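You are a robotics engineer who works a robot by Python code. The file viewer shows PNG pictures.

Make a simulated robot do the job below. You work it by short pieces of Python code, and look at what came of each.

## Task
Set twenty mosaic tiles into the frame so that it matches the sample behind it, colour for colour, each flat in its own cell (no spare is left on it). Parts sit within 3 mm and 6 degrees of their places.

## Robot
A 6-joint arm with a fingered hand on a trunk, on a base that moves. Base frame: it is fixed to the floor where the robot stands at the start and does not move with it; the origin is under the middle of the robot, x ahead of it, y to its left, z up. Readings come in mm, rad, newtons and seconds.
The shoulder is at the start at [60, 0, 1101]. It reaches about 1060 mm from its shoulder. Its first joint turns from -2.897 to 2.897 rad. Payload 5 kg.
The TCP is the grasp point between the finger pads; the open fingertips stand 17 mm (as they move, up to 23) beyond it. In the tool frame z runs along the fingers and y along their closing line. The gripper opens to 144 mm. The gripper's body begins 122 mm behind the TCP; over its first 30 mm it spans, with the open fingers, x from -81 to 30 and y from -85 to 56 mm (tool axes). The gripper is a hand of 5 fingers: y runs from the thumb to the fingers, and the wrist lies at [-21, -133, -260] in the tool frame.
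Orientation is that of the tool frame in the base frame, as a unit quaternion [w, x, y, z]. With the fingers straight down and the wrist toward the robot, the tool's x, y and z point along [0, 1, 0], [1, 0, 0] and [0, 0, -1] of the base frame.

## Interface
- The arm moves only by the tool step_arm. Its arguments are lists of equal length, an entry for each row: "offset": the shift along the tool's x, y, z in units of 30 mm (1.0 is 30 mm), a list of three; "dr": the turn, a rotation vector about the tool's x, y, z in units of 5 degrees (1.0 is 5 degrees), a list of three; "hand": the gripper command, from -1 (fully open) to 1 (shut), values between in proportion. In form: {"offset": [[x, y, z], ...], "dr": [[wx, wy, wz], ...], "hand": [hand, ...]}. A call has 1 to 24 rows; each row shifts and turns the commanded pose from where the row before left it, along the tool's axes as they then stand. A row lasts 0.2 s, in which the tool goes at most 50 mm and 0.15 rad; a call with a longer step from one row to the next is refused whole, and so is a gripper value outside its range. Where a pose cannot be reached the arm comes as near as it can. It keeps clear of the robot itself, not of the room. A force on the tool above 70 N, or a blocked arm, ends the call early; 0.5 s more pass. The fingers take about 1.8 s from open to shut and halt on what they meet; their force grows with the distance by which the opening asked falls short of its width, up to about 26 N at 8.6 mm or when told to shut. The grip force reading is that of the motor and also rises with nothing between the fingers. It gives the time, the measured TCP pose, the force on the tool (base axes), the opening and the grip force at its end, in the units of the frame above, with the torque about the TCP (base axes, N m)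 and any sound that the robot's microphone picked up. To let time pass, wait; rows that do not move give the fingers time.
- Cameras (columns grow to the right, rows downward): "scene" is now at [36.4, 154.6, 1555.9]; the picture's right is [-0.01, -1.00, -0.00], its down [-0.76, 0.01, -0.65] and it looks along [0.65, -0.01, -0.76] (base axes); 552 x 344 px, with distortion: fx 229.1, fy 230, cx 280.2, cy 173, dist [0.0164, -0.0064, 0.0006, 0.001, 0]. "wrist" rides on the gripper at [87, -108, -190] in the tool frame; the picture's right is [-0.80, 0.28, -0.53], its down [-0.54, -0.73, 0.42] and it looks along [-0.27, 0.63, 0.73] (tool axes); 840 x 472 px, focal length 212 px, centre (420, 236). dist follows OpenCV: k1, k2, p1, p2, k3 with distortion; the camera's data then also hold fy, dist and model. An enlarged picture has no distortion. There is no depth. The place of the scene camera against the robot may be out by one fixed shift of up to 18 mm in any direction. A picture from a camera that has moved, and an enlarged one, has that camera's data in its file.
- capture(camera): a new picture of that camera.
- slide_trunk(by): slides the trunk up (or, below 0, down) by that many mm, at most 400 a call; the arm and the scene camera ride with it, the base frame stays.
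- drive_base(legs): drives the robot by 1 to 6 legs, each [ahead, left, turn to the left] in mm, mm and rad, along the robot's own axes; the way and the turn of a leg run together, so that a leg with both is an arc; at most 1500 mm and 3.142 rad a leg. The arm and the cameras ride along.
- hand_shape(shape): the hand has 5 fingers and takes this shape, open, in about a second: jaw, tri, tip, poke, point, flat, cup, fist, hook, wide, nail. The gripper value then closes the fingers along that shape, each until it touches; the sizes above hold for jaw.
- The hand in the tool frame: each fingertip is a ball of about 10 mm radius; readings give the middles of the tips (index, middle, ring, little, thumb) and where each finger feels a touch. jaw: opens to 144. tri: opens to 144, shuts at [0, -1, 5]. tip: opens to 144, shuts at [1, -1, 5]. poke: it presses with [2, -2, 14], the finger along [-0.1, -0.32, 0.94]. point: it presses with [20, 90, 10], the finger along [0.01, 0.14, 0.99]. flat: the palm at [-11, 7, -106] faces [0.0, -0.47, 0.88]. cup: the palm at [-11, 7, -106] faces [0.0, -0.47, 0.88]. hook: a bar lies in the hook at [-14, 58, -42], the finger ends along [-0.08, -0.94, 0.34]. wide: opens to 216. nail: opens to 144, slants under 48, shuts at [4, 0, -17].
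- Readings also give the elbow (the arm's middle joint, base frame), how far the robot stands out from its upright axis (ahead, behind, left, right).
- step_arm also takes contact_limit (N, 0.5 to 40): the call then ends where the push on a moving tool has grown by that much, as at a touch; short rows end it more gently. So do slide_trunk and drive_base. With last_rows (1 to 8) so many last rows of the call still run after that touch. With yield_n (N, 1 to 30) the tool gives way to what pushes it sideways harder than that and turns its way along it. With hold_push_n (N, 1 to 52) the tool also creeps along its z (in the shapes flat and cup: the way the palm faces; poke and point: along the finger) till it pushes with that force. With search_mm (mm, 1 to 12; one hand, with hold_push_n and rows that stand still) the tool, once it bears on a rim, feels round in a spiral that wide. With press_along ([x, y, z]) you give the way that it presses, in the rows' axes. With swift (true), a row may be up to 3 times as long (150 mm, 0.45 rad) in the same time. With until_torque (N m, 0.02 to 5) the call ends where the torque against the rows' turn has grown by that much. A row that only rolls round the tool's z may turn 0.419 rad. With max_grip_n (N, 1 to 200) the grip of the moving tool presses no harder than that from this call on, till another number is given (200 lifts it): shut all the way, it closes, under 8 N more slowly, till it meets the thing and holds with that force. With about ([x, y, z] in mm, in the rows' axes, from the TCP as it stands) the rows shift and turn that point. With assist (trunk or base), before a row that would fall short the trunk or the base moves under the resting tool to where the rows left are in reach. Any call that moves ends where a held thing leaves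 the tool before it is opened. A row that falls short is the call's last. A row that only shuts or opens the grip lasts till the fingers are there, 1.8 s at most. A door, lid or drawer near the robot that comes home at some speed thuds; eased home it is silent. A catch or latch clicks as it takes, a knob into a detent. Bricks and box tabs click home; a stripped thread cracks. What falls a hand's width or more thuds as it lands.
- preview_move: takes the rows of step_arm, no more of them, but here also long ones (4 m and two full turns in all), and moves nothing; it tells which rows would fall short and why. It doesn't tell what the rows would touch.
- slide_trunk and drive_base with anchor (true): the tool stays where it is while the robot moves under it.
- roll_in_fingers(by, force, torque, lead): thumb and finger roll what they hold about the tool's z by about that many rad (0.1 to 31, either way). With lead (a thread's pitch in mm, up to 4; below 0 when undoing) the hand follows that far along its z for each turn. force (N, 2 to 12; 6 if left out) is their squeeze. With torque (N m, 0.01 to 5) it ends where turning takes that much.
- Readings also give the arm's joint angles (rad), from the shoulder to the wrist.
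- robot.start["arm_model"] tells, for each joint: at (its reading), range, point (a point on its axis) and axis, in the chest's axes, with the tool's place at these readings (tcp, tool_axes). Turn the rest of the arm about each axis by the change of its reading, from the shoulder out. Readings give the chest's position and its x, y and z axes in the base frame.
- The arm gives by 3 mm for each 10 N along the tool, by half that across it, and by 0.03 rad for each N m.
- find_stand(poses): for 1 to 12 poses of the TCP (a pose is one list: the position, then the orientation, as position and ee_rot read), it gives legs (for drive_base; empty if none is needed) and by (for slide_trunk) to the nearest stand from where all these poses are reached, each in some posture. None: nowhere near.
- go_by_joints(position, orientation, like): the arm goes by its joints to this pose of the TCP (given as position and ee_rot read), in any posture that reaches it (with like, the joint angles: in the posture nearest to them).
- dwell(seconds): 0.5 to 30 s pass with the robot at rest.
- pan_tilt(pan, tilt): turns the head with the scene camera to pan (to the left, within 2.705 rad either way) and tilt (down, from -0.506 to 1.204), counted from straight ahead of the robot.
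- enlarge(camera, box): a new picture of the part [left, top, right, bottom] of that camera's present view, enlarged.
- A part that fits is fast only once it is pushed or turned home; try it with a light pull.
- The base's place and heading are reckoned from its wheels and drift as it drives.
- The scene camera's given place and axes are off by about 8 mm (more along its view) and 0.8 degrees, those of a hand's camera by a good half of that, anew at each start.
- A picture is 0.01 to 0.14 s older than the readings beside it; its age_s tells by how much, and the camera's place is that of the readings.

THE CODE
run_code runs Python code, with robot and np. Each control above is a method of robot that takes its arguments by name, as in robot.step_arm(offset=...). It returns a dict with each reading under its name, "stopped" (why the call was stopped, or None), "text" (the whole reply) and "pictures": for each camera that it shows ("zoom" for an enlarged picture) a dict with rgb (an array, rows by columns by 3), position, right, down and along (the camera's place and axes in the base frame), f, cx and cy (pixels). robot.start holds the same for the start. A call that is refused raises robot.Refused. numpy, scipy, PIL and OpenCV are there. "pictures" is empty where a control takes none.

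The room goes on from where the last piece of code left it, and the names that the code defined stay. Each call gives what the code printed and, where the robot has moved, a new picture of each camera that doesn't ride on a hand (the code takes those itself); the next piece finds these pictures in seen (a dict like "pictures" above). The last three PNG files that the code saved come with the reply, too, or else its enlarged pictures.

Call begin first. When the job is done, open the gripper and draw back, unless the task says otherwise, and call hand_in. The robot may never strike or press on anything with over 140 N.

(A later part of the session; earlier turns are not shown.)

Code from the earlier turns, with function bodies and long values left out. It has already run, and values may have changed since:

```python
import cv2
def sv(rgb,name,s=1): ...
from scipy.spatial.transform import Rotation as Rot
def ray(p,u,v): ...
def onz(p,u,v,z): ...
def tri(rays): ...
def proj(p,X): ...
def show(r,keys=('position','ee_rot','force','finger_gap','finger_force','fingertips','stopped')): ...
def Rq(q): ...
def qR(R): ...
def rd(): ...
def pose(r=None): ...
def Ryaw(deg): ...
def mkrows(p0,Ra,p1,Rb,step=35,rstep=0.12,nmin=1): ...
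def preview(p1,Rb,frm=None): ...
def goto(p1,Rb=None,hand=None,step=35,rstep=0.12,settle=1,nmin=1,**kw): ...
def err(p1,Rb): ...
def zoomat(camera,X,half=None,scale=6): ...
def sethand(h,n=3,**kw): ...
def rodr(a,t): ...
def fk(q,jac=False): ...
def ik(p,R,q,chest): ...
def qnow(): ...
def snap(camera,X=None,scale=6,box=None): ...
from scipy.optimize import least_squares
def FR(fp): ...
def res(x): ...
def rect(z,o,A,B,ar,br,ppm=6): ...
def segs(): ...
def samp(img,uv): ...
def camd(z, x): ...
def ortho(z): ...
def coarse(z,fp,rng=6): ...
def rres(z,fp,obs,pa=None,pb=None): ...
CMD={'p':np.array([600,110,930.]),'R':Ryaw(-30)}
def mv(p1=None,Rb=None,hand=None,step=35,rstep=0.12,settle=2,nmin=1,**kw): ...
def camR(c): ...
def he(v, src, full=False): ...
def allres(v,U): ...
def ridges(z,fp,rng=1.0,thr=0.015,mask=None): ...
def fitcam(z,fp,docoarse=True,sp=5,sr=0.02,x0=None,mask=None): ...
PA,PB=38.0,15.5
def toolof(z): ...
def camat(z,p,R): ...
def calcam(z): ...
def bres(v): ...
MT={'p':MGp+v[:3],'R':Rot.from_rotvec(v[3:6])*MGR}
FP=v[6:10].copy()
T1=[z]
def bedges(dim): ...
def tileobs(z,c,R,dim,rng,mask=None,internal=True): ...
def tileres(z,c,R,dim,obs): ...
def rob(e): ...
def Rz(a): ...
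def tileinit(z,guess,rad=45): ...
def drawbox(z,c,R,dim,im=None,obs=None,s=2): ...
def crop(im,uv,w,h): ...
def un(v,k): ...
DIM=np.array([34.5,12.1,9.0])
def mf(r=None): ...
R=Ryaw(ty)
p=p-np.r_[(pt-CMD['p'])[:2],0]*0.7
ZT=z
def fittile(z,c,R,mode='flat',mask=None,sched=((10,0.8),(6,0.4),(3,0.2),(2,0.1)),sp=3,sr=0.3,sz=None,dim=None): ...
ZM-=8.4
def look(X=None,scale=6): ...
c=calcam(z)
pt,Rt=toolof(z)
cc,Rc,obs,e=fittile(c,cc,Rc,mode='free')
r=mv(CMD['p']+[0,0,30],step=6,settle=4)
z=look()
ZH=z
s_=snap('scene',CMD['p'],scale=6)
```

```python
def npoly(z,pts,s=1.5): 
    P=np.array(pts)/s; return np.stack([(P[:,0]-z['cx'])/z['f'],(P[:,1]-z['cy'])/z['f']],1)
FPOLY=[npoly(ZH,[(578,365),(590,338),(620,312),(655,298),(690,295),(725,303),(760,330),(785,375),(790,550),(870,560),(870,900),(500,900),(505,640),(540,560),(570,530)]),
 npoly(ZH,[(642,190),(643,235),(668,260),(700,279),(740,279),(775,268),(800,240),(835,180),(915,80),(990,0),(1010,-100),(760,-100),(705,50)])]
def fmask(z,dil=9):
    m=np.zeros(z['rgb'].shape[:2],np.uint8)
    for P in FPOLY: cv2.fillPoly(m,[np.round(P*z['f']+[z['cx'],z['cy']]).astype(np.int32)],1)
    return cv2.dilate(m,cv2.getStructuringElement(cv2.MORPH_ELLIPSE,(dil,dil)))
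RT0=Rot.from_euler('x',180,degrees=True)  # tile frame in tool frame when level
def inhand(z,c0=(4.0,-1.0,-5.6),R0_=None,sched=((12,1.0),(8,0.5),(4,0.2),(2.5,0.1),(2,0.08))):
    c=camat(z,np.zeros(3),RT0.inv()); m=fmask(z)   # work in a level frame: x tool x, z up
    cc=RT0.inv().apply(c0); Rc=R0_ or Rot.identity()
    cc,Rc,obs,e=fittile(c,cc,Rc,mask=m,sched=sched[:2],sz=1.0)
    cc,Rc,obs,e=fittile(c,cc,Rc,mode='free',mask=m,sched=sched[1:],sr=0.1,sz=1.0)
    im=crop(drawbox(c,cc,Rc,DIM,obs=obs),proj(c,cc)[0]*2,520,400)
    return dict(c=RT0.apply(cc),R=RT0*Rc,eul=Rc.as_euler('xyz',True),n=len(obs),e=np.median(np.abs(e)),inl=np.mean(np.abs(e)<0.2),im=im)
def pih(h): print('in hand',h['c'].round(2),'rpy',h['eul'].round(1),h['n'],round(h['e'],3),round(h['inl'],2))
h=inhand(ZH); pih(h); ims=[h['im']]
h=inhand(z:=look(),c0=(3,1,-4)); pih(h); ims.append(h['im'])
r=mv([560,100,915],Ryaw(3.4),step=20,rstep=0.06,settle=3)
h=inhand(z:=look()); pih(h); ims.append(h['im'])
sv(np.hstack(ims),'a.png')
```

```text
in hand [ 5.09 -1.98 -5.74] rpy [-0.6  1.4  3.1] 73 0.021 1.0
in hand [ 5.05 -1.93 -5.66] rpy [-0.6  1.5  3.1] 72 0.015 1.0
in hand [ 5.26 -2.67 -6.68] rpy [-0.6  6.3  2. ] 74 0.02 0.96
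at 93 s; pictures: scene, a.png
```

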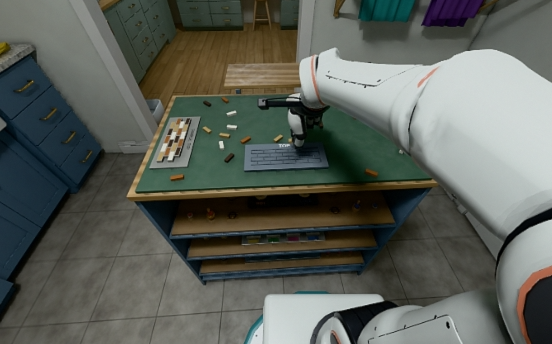

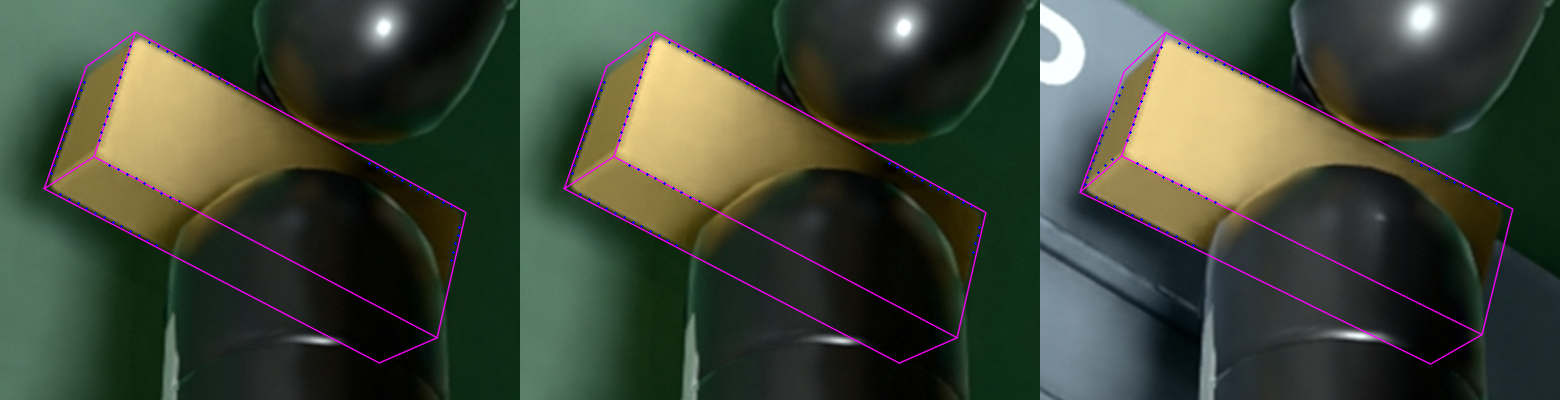

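```python
PAT=['DTWOD','WODTW','OTWDO','TDOWT']
RIBH=1.8
def cell(r_,c_):
    o,A,B=FR(FP); return o+(c_-2.25+0.5*(r_%2))*PA*A+(1.5-r_)*PB*B+np.array([0,0,-RIBH+DIM[2]/2])
def fittile(z,c,R,mode='flat',mask=None,sched=((10,0.8),(6,0.4),(3,0.2),(2,0.1)),sp=3,sr=0.3,sz=None,dim=None,prior=None):
    dim=DIM if dim is None else dim
    x=np.zeros(6); W=np.array([1/sp,1/sp,1/(sz or sp),*( [1e3,1e3] if mode=='flat' else [1/sr,1/sr]),1/sr])
    def un(x): return c+x[:3],Rot.from_rotvec(x[3:])*R
    def pr(x):
        w=x*W
        if prior is not None: w[:3]=(c+x[:3]-prior[0])/prior[1]
        return w
    for rng,fs in sched:
        obs=tileobs(z,*un(x),dim,rng,mask)
        s=least_squares(lambda x:np.r_[rob(tileres(z,*un(x),dim,obs)/fs)*(0.5 if prior is not None else 1),pr(x)],x,x_scale=[1,1,1,.03,.03,.03]); x=s.x
    e=tileres(z,*un(x),dim,obs)
    return (*un(x),obs,e)
def inhand(z,c0,R0_=None,sig=(2,0.3,0.3),sched=((12,1.0),(8,0.5),(4,0.2),(2.5,0.1),(2,0.08))):
    c=camat(z,np.zeros(3),RT0.inv()); m=fmask(z)
    cc=RT0.inv().apply(c0); Rc=R0_ or Rot.identity(); prior=(cc.copy(),np.array(sig,float))
    cc,Rc,obs,e=fittile(c,cc,Rc,mask=m,sched=sched[:2],prior=(prior[0],prior[1]*[1,3,1]))
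    cc,Rc,obs,e=fittile(c,cc,Rc,mode='free',mask=m,sched=sched[1:],sr=0.1,prior=prior)
    im=crop(drawbox(c,cc,Rc,DIM,obs=obs),proj(c,cc)[0]*2,520,400)
    return dict(c=RT0.apply(cc),R=RT0*Rc,Rl=Rc,eul=Rc.as_euler('xyz',True),n=len(obs),e=np.median(np.abs(e)),inl=np.mean(np.abs(e)<0.2),im=im)
HBOX=[350,235,490,235+140*472/840]
def lookh(): return snap('wrist',box=HBOX)
def lookf(scale=3.2):
    # a view of the frame, left of the fingers
    p=CMD['p']; o,A,B=FR(FP); a=(p-o)@A; X=o+A*np.clip(a-45,-60,40)
    return snap('wrist',X,scale=scale)
def toolfromcam(c):
    R=camR(c)*MT['R'].inv(); return c['position']-R.apply(MT['p']),R
def locframe(z,mask=None):
    c=calcam(z); x,obs,e=fitcam(c,FP,sp=3,sr=0.003,mask=mask)
    c=camd(ortho(c),x); return c,obs,e,x
H=h
tgt=cell(3,4); print(tgt)
Rt=Ryaw(np.degrees(FP[3])-2.5); pp=tgt-Rt.apply([5.1,-1.9,-5.3])+[0,0,12]
r=mv(pp+[0,0,10],Rt,step=15,rstep=0.05); r=mv(pp,Rt,step=5,settle=3)
def measure(c0,R0_=None):
    zh=lookh(); h=inhand(zh,c0,R0_); zf=lookf(); c,obs,e,x=locframe(zf); pt,Rt=toolfromcam(c)
    h['pt'],h['Rt']=pt,Rt; h['pos']=pt+Rt.apply(h['c']); h['Rw']=Rt*h['R']; ax=h['Rw'].apply([1,0,0]); h['yaw']=np.degrees(np.arctan2(ax[1],ax[0]))-90
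    h['zf']=zf;h['cf']=c;h['zh']=zh
    pih(h); print(' frame fit',len(obs),np.median(np.abs(e)).round(3),x[:3].round(2),'tool-cmd',(pt-CMD['p']).round(2),np.degrees((Rt*CMD['R'].inv()).as_rotvec()).round(2))
    return h
h=measure((5.1,-1.9,-5.3)); print((h['pos']-tgt).round(2),h['yaw']-np.degrees(FP[3]))
sv(h['im'],'a.png'); sv(h['zf']['rgb'],'b.png',1.4)
```

```text
[513.80153963  42.16492298 886.71170957]
in hand [ 4.8  -2.   -5.35] rpy [-0.2  7.1  2. ] 74 0.028 0.96
 frame fit 39 0.015 [0.84 0.15 0.77] tool-cmd [ 0.86 -1.53  2.93] [0.04 0.48 0.41]
[ 0.78 -1.85 15.  ] 0.0020627554536671866
at 96 s; pictures: scene, a.png, b.png
```

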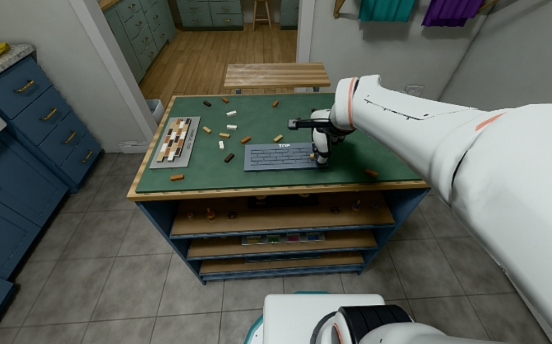

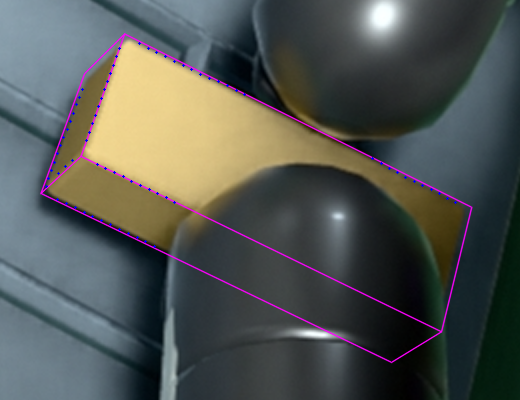

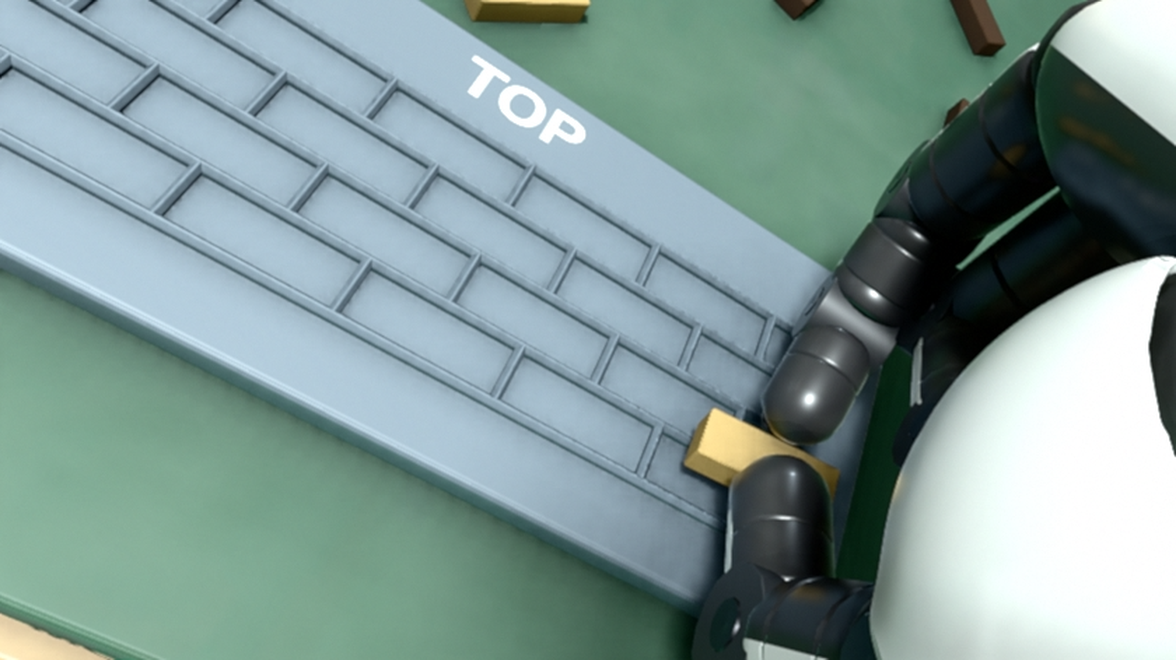

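```python
def correct(h,tgt,dz,step=4):
    dy=h['yaw']-np.degrees(FP[3]); Rn=Rz(-np.radians(dy))*CMD['R']
    d=tgt+[0,0,dz]-h['pos']-(Rn.apply(h['c'])-CMD['R'].apply(h['c']))
    return mv(CMD['p']+d,Rn,step=step,settle=3)
def rep(h,tgt):
    o,A,B=FR(FP); d=h['pos']-tgt; h['err']=np.array([d@A,d@B,d[2]]); h['dyaw']=h['yaw']-np.degrees(FP[3]); print(' err a,b,z',h['err'].round(2),'yaw',round(h['dyaw'],2),'F',mf())
for dz in (7,4.5,2.5):
    correct(h,tgt,dz); h=measure((4.8,-1.9,-5.3),h['Rl']); rep(h,tgt)
sv(h['im'],'a.png'); sv(h['zh']['rgb'],'b.png',1.4)
```

```text
in hand [ 4.84 -1.77 -5.45] rpy [-0.5  2.6  2.1] 70 0.015 1.0
 frame fit 32 0.012 [1.15 0.52 0.81] tool-cmd [ 1.21 -0.68  2.26] [0.1  0.49 0.43]
 err a,b,z [-0.86  0.63  6.43] yaw 0.08 F [ 0.25 -0.42 -0.03]
in hand [ 4.7  -1.63 -5.5 ] rpy [-5.1  0.4  4.1] 69 0.016 1.0
 frame fit 35 0.018 [0.57 0.76 2.07] tool-cmd [ 0.65 -0.19  2.75] [-0.01  0.51 -0.01]
 err a,b,z [-0.4  -0.35  5.03] yaw 1.53 F [0.02 0.05 1.13]
in hand [ 4.96 -1.43 -5.55] rpy [-5.8 -0.1  4.6] 74 0.027 1.0
 frame fit 36 0.013 [0.52 0.39 1.45] tool-cmd [ 0.86 -0.19  4.52] [-0.04  0.39  0.17]
 err a,b,z [-0.23  0.4   4.31] yaw 0.63 F [-1.31  1.69  4.16]
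at 100 s; pictures: scene, a.png, b.png
```

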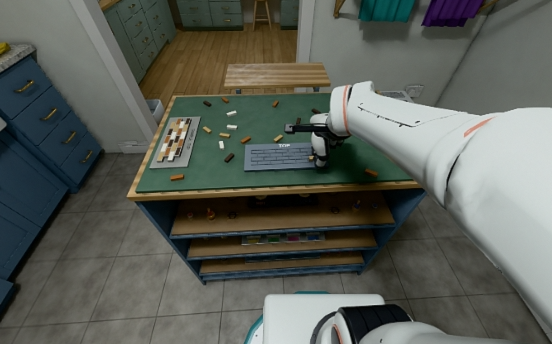

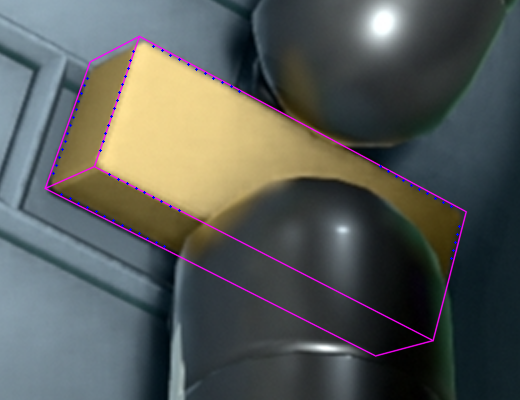

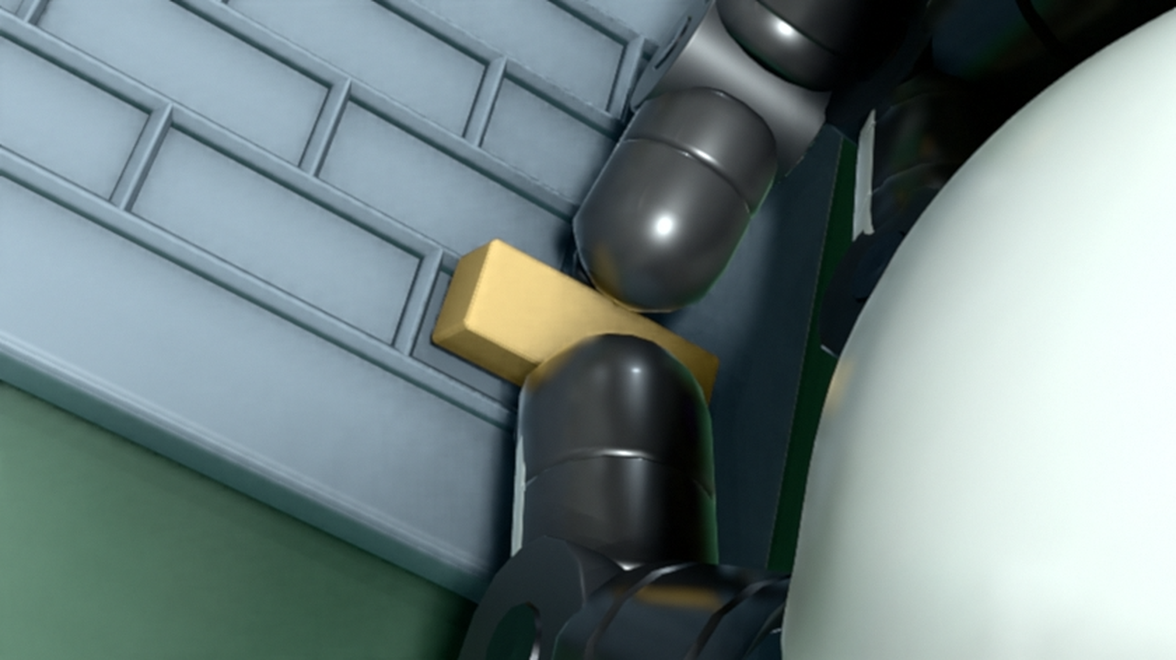

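```python
r=mv(CMD['p']+[0,0,10],step=4,settle=3); print(mf(),r.get('touch'))
MT['p']=MT['p']-np.array([0,0,8.4]); FP[2]+=8.4; ZM+=8.4
C1=[calcam(z) for z in T1+[ZT]]
for bev in (0.2,0.1,0.0):
    BEV=bev
    v=np.r_[695.2,207.3,880,1.67,34.5,12.2,9,np.zeros(12)]
    for rng,fs in((6,0.5),(4,0.2),(2.5,0.1),(2,0.1)):
        O=[tileobs(c,*un(v,k),rng) for k,c in enumerate(C1)]
        v=least_squares(lambda v:np.concatenate([rob(tileres(c,*un(v,k),O[k])/fs) for k,c in enumerate(C1)]+[v[7:]/0.5,[(v[4]-35)*100]]),v,x_scale='jac').x
    print(bev,v.round(2),np.mean([np.abs(tileres(c,*un(v,k),O[k])).mean() for k,c in enumerate(C1)]))
```

```text
[-0.01 -0.02 -0.12] [[-1.4, 6.7, -8.0], None, None, None, [-2.8, -5.4, -8.0]]
0.2 [ 6.9668e+02  2.0610e+02  8.7675e+02  1.6700e+00  3.5000e+01  1.2470e+01
  9.1200e+00  4.4000e-01 -1.0000e-01 -4.0000e-01  6.7000e-01 -3.5000e-01
 -2.6000e-01 -1.1500e+00  2.0000e-02 -1.5000e-01  3.0000e-02  4.3000e-01
  8.1000e-01] 0.046023091556582775
0.1 [ 6.9699e+02  2.0585e+02  8.7613e+02  1.6800e+00  3.5000e+01  1.2370e+01
  8.9300e+00  5.1000e-01 -1.2000e-01 -5.2000e-01  7.5000e-01 -2.8000e-01
 -1.7000e-01 -1.3600e+00 -6.0000e-02 -3.1000e-01  9.0000e-02  4.6000e-01
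  1.0000e+00] 0.0454229259665236
0.0 [ 6.9728e+02  2.0562e+02  8.7553e+02  1.6800e+00  3.5000e+01  1.2280e+01
  8.7400e+00  5.7000e-01 -1.3000e-01 -5.9000e-01  8.5000e-01 -2.1000e-01
 -1.1000e-01 -1.5600e+00 -1.5000e-01 -4.9000e-01  1.3000e-01  5.0000e-01
  1.1900e+00] 0.052858155796923954
at 101 s; pictures: scene
```

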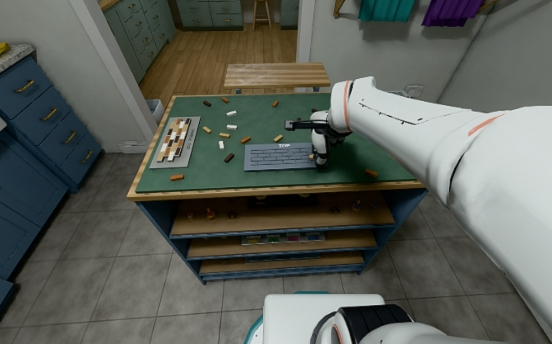

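```python
BEV=0.2; DIM=np.array([35,12.5,9.0])
OFF=4.7
MT['p']=MT['p']+np.array([0,0,OFF]); FP[2]-=OFF; ZM=876.75-OFF
tgt=cell(3,4)
zh=lookh(); h=inhand(zh,(3.5,-0.3,-6.0),h['Rl'],sig=(3,3,3)); pih(h)
C0=(3.4,-0.2,-6.0)
h=measure(C0,h['Rl']); rep(h,tgt)
for dz in (5,3):
    correct(h,tgt,dz); h=measure(C0,h['Rl']); rep(h,tgt)
sv(h['im'],'a.png'); sv(h['zh']['rgb'],'b.png',1.4)
```

```text
in hand [ 3.27  0.23 -5.25] rpy [-3.9  6.3  5.4] 76 0.013 1.0
in hand [ 3.53 -0.12 -5.85] rpy [-3.9  6.   5.4] 75 0.02 1.0
 frame fit 40 0.015 [0.29 0.36 1.4 ] tool-cmd [ 1.49 -0.28  1.83] [-0.04  0.43  0.16]
 err a,b,z [1.42 2.24 8.21] yaw 1.53 F [-0.01 -0.02 -0.12]
in hand [ 4.47  0.14 -6.16] rpy [-3.6  6.8 -0.9] 70 0.02 0.97
 frame fit 33 0.012 [0.52 0.51 1.72] tool-cmd [ 0.99 -0.    1.6 ] [0.05 0.41 0.15]
 err a,b,z [-1.21 -0.13  5.08] yaw -6.33 F [ 0.01  0.02 -0.07]
in hand [ 4.38  0.11 -6.12] rpy [-4.   8.9 -1.2] 67 0.027 0.99
 frame fit 30 0.022 [ 0.24 -0.21  1.2 ] tool-cmd [ 0.55 -0.54  2.26] [-0.17  0.48 -0.1 ]
 err a,b,z [ 0.58 -0.48  3.61] yaw -0.54 F [0.36 0.86 0.06]
at 103 s; pictures: scene, a.png, b.png
```

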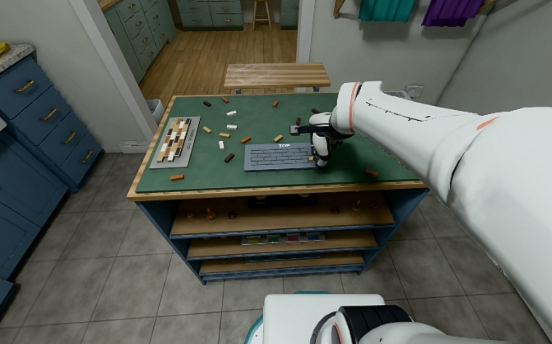

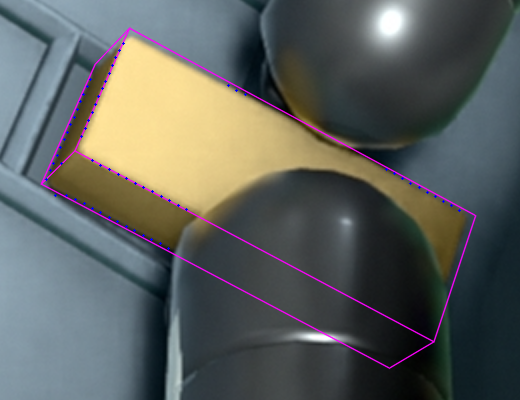

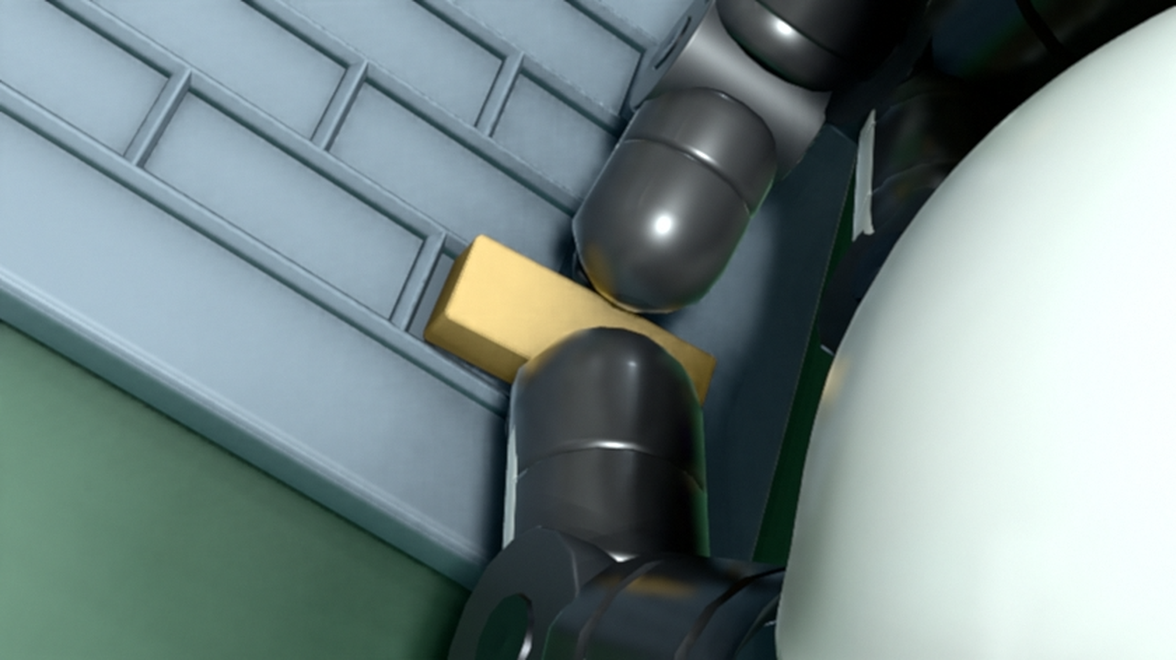

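```python
zh=h['zh']; c=camat(zh,np.zeros(3),RT0.inv()); m=fmask(zh); ims=[]
for yaw,pit in ((0,0),(4,4),(0,6),(-3,3)):
    cc,Rc,obs,e=fittile(c,RT0.inv().apply([3.5,0,-6]),Rot.from_euler('xyz',[0,pit,yaw],True),mode='free',mask=m,sched=((14,1.5),(12,1.0),(10,0.7),(8,0.5),(4,0.2),(2.5,0.1),(2,0.08)),sp=5,sr=0.2)
    print(RT0.apply(cc).round(2),Rc.as_euler('xyz',True).round(1),len(obs),np.abs(e).mean())
    ims.append(crop(drawbox(c,cc,Rc,DIM,obs=obs,s=3),proj(c,cc)[0]*3,750,560))
sv(np.vstack([np.hstack(ims[:2]),np.hstack(ims[2:])]),'a.png')
```

```text
[ 3.52  1.57 -3.64] [-3.6  9.  -0.8] 80 0.03106081685990201
[ 3.51  1.58 -3.61] [-3.5  9.2 -0.9] 65 0.030071636759277386
[ 3.51  1.57 -3.63] [-3.5  9.  -0.8] 81 0.03124616738647641
[ 3.52  1.57 -3.64] [-3.6  9.  -0.8] 80 0.03104793740326205
at 103 s; pictures: a.png
```

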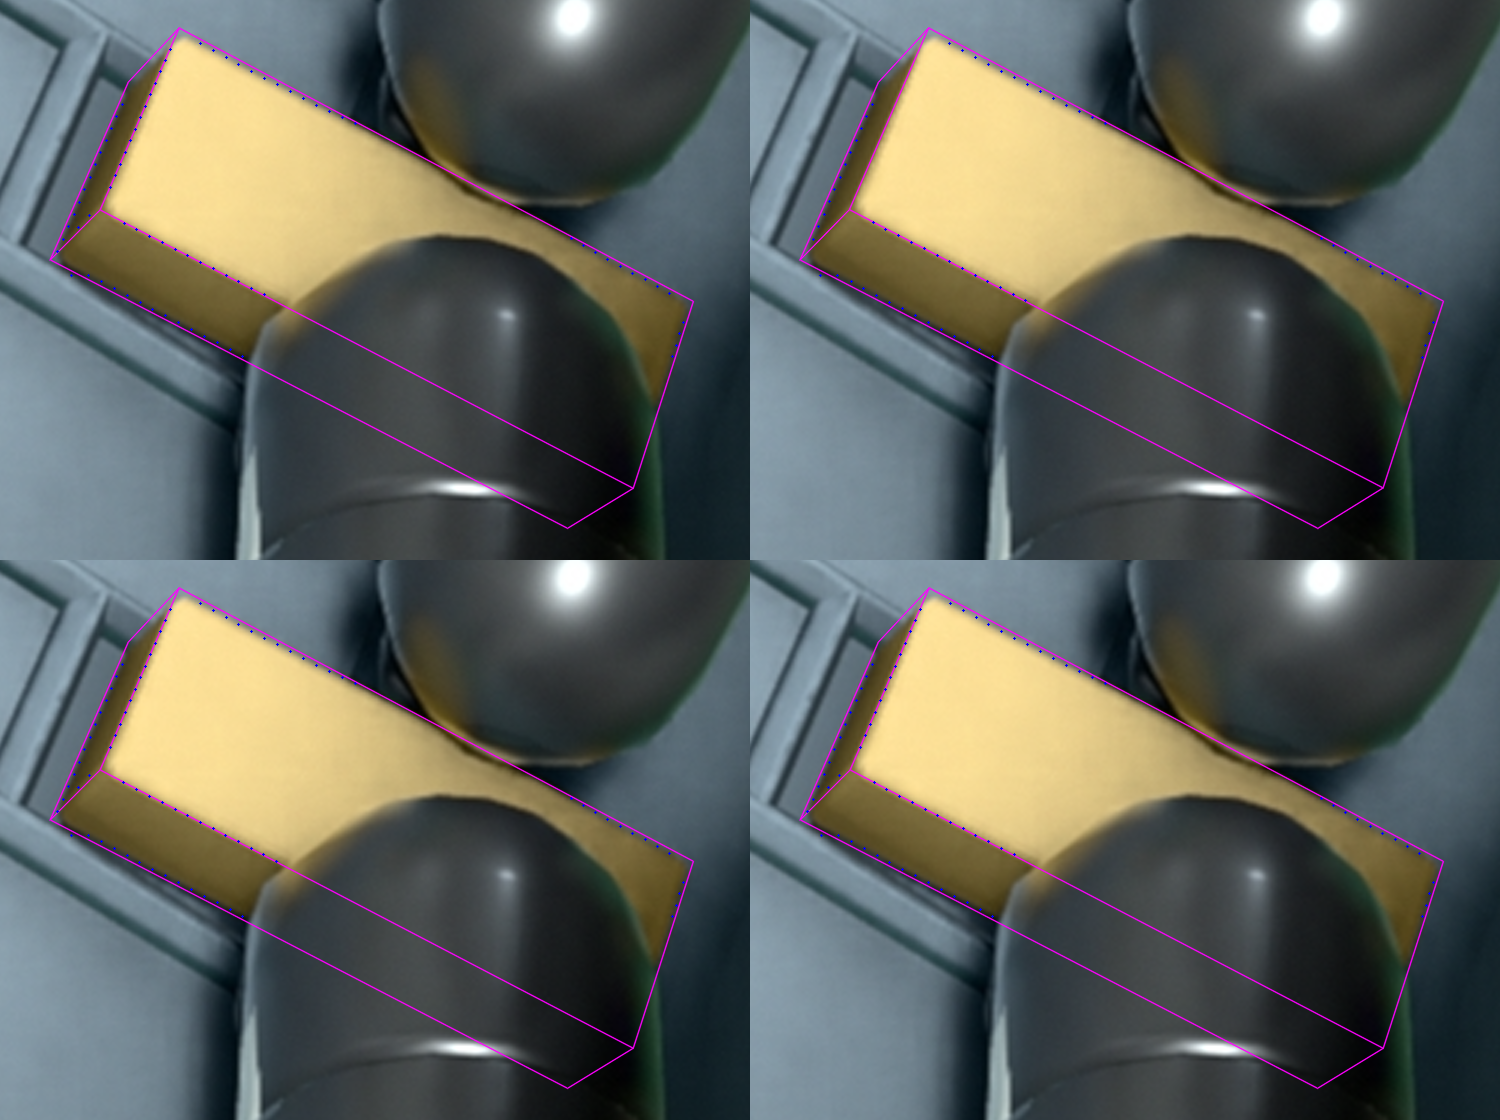

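```python
o,A,B=FR(FP)
r=mv(CMD['p']-0.6*A+[0,0,-1.2],settle=3); print(mf())
for k in range(4):
    r=mv(CMD['p']+[0,0,-0.8],settle=3); print(CMD['p'][2],r['position'],mf())
    if mf()[2]>1.0: break
h=measure((3.6,0.3,-6),Rot.from_euler('xyz',[-2,3,0],True)); rep(h,tgt); H1=h
r=sethand(0.8); print(r['finger_gap'],mf())
r=mv(CMD['p']+[0,0,12],step=4); r=mv(CMD['p']+[-15,-25,8],hand=0.7,settle=3)
def seat(r_,c_,cf=None,show=True):
    tgt=cell(r_,c_)
    zf=lookf(); c,obs,e,x=locframe(zf); pt,Rt=toolfromcam(c)
    z=snap('wrist',tgt,scale=6); cz=camat(z,pt,Rt)
    return cz
cz=seat(3,4)
cc,Rc,obs,e=fittile(cz,tgt,Rz(FP[3]+np.pi/2),mode='free',sp=4,sr=0.1); d=cc-tgt; print([round(v,2) for v in(d@A,d@B,d[2])],(Rc*Rz(FP[3]+np.pi/2).inv()).as_euler('xyz',True).round(1),np.median(np.abs(e)))
sv(crop(drawbox(cz,cc,Rc,DIM,obs=obs,s=3),proj(cz,cc)[0]*3,1000,760),'a.png'); sv(H1['im'],'b.png'); sv(cz['rgb'],'c.png',1.4)
```

```text
[-0.26 -0.31  0.22]
883.6522261945998 [515.3, 38.6, 886.8] [-0.26  0.03  0.01]
882.8522261945999 [513.9, 36.9, 885.2] [0.81 0.12 0.38]
882.0522261945999 [513.9, 37.2, 884.9] [-1.11 -0.55  0.45]
881.2522261946 [514.6, 37.3, 882.6] [-1.09  0.31  0.9 ]
in hand [ 4.13  0.42 -6.04] rpy [-0.4 -0.5  0.8] 56 0.025 0.98
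 frame fit 30 0.015 [0.44 0.13 1.01] tool-cmd [ 1.11 -0.64  2.51] [-0.09  0.54 -0.14]
 err a,b,z [ 0.37  0.4  -0.62] yaw 1.33 F [-1.09  0.31  0.9 ]
13.5 [-0.4  -0.02  0.49]
[np.float64(0.71), np.float64(1.09), np.float64(-1.81)] [0.  0.4 1.3] 0.020985903358650165
at 111 s; pictures: scene, a.png, b.png, c.png
```

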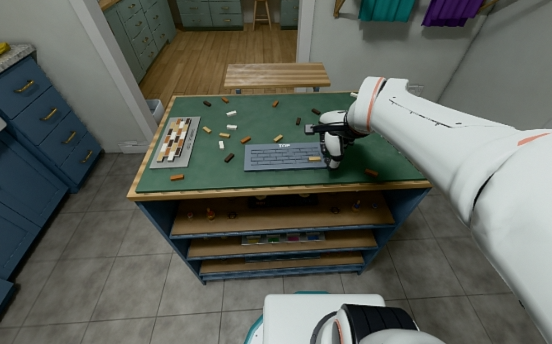

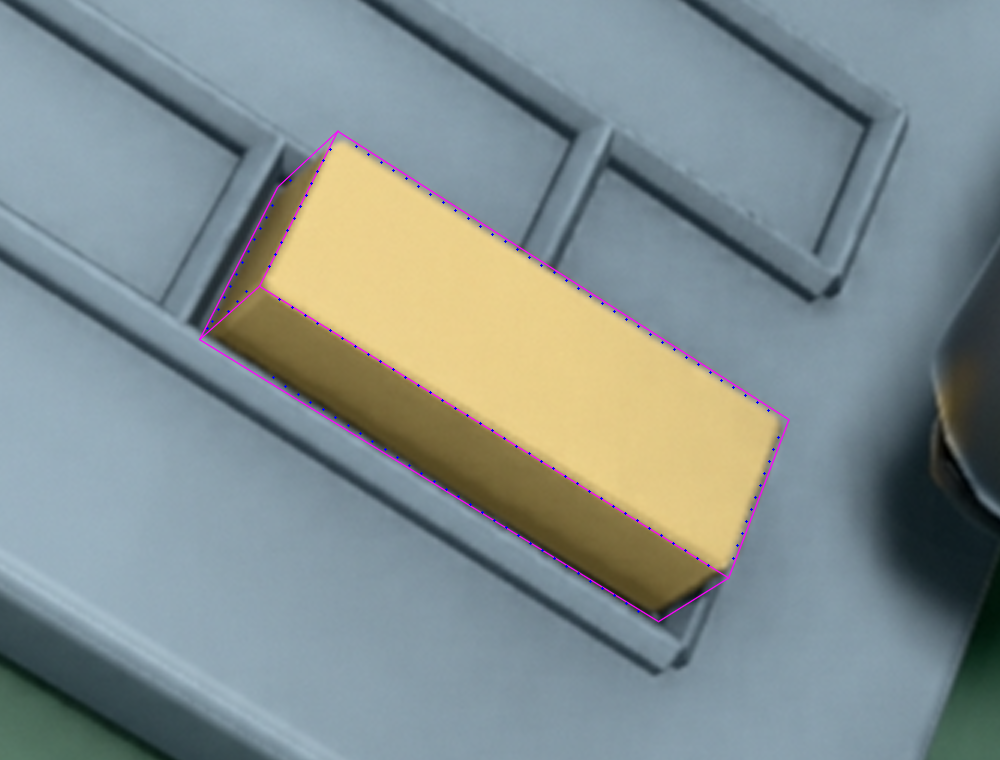

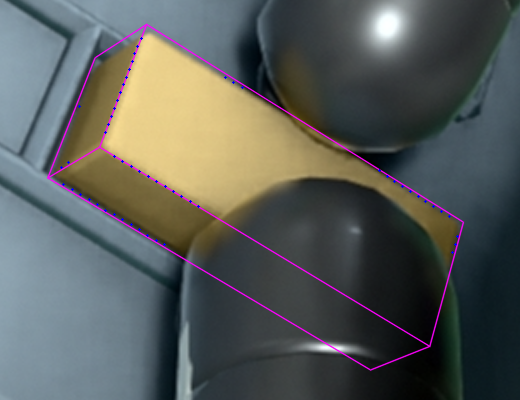

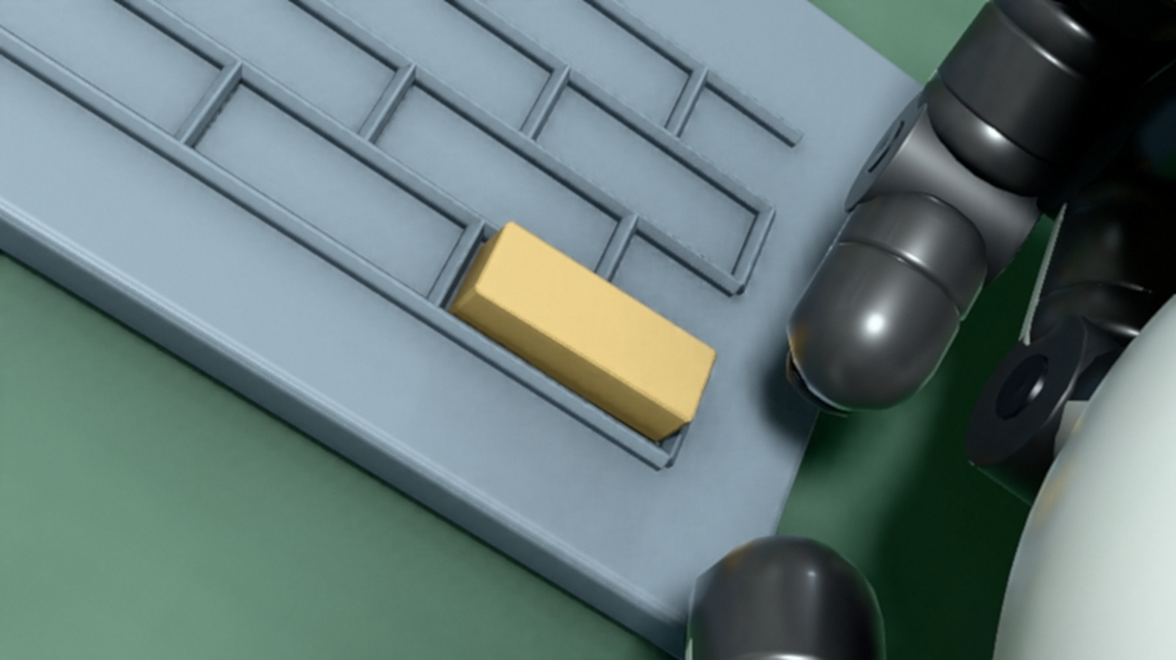

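```python
VS=[cz]
for (dx,dy,zz,a) in [(35,-50,925,-10),(70,-10,925,-45),(-25,-10,925,45),(-20,40,930,90),(-30,-50,925,10)]:
    r=mv([tgt[0]+dx,tgt[1]+dy,zz],Ryaw(a),settle=3)
    zf=snap('wrist',(tgt+FP[:3])/2,scale=3.5); c,obs,e,x=locframe(zf); pt,Rt=toolfromcam(c); print(len(obs),np.median(np.abs(e)).round(3),x[:3].round(2),np.degrees(x[3:]).round(2),(pt-CMD['p']).round(2))
    z=snap('wrist',tgt,scale=6); VS.append(camat(z,pt,Rt))
def un2(v,k): return np.array([v[0],v[1],v[2]+v[6]/2])+v[8+3*k:11+3*k],Rz(v[3]),v[4:7]
v=np.r_[tgt[0],tgt[1],tgt[2]-4.5,FP[3]+np.pi/2+0.02,34.7,12.3,9,0.2,np.zeros(3*len(VS))]
def f(v):
    global BEV
    BEV=v[7]
    return np.concatenate([rob(tileres(c,*un2(v,k),O[k])/fs) for k,c in enumerate(VS)]+[v[8:]/0.05])
for rng,fs in((6,0.5),(4,0.2),(2.5,0.1),(2,0.1)):
    O=[tileobs(c,*un2(v,k),rng) for k,c in enumerate(VS)]
    v=least_squares(f,v,x_scale='jac').x
np.set_printoptions(suppress=True,linewidth=160)
d=np.array(v[:3])-tgt; print(d@A,d@B,'bottom rel crest',v[2]-FP[2],np.degrees(v[3]-FP[3])-90,v[4:8],v[8:].round(2))
ims=[crop(drawbox(c,*un2(v,k),obs=O[k]),proj(c,un2(v,k)[0])[0]*2,500,420) for k,c in enumerate(VS)]
sv(np.vstack([np.hstack(ims[:3]),np.hstack(ims[3:])]),'a.png')
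```

```text
48 0.012 [-0.08  0.13  0.33] [-0.04 -0.07 -0.06] [ 1.51 -0.49  2.78]
41 0.017 [-0.39  1.48  0.22] [-0.1  -0.28 -0.  ] [ 2.51 -0.23  2.56]
Traceback (most recent call last):
  File "code30", line 5, in <module>
    zf=snap('wrist',(tgt+FP[:3])/2,scale=3.5); c,obs,e,x=locframe(zf); pt,Rt=toolfromcam(c); print(len(obs),np.median(np.abs(e)).round(3),x[:3].round(2),np.degrees(x[3:]).round(2),(pt-CMD['p']).round(2))
                                                         ~~~~~~~~^^^^
  File "code24", line 36, in locframe
    c=camd(ortho(c),x); return c,obs,e,x
  File "code12", line 16, in camd
    R=Rot.from_rotvec(x[3:6]); c=dict(z); c['position']=np.array(z['position'])+x[:3]
                      ~^^^^^
TypeError: 'NoneType' object is not subscriptable
at 118 s; pictures: scene, 227_zoom.png, 229_zoom.png, 232_zoom.png
```

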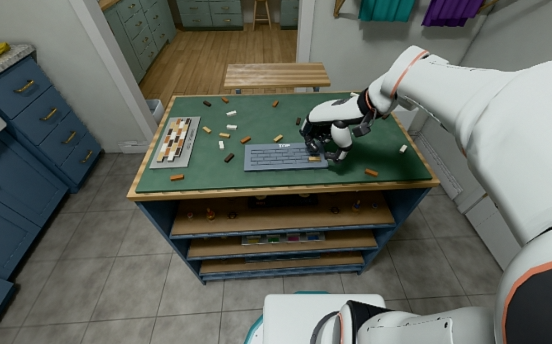

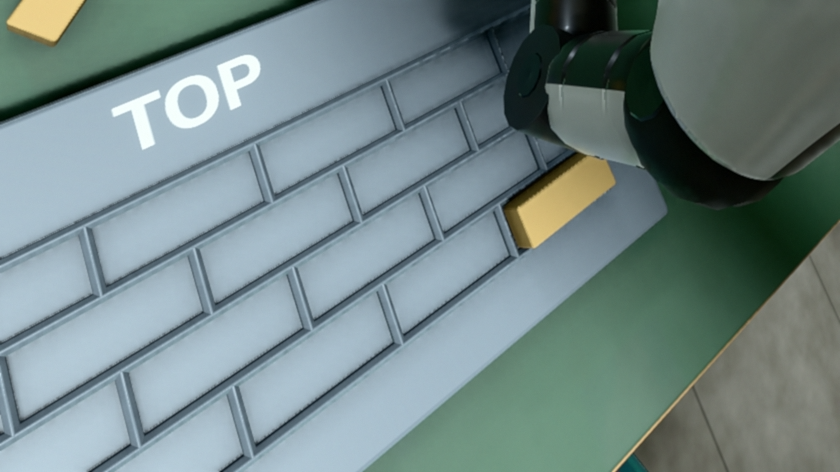

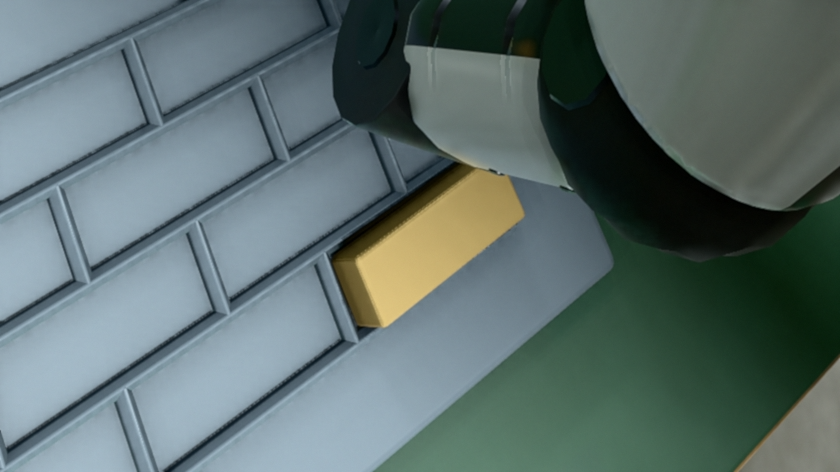

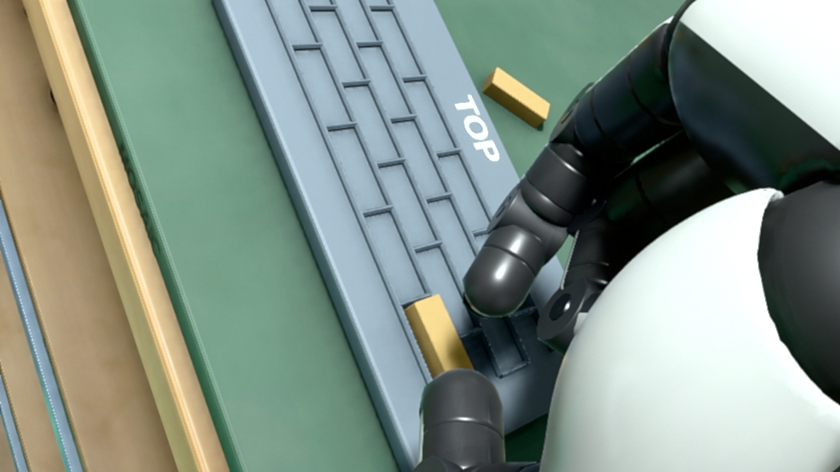

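```python
np.set_printoptions(suppress=True,linewidth=160)
def locframe(z,mask=None):
    c=calcam(z); x,obs,e=fitcam(c,FP,sp=3,sr=0.003,mask=mask)
    if x is None: print('frame fit failed'); return ortho(c),np.zeros((0,4)),np.array([9.]),np.zeros(6)
    c=camd(ortho(c),x); return c,obs,e,x
for (dx,dy,zz,a) in [(-10,-20,925,10),(70,-90,925,0),(-25,-10,925,-10)]:
    r=mv([tgt[0]+dx,tgt[1]+dy,zz],Ryaw(a),settle=3)
    zf=snap('wrist',tgt*0.7+FP[:3]*0.3,scale=3.5); c,obs,e,x=locframe(zf); pt,Rt=toolfromcam(c); print(len(obs),np.median(np.abs(e)).round(3),x[:3].round(2),np.degrees(x[3:]).round(2),(pt-CMD['p']).round(2))
    z=snap('wrist',tgt,scale=6); VS.append(camat(z,pt,Rt))
def un2(v,k): return np.array([v[0],v[1],v[2]+v[6]/2])+v[8+3*k:11+3*k],Rz(v[3]),v[4:7]
v=np.r_[tgt[0],tgt[1],tgt[2]-4.5,FP[3]+np.pi/2+0.02,34.7,12.3,9,0.2,np.zeros(3*len(VS))]
def f(v):
    global BEV
    BEV=v[7]
    return np.concatenate([rob(tileres(c,*un2(v,k),O[k])/fs) for k,c in enumerate(VS)]+[v[8:]/0.05])
for rng,fs in((6,0.5),(4,0.2),(2.5,0.1),(2,0.1)):
    O=[tileobs(c,*un2(v,k),rng) for k,c in enumerate(VS)]
    v=least_squares(f,v,x_scale='jac').x
d=np.array(v[:3])-tgt; print(d@A,d@B,'bottom rel crest',v[2]-FP[2],np.degrees(v[3]-FP[3])-90,v[4:8],v[8:].round(2))
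ims=[crop(drawbox(c,*un2(v,k),obs=O[k]),proj(c,un2(v,k)[0])[0]*2,500,420) for k,c in enumerate(VS)]
sv(np.vstack([np.hstack(ims[:3]),np.hstack(ims[3:])]),'a.png')
```

```text
27 0.016 [-0.01  0.1   0.37] [-0.06  0.17 -0.01] [ 2.23 -0.22  1.95]
33 0.009 [-0.15  0.5  -0.33] [-0.06 -0.11 -0.13] [ 2.63 -1.8   1.66]
39 0.01 [0.89 0.78 0.7 ] [-0.08  0.1  -0.05] [ 1.33 -2.17  3.16]
0.2907141026024057 0.19461505118427183 bottom rel crest -2.8315653451214757 1.2701241264184233 [34.86248632 12.28605304  9.59463285  0.18906023] [ 0.03 -0.04  0.02  0.03 -0.05  0.01 -0.02  0.08 -0.04 -0.02 -0.02 -0.02 -0.02  0.03  0.04  0.   -0.01 -0.  ]
at 123 s; pictures: scene, a.png
```

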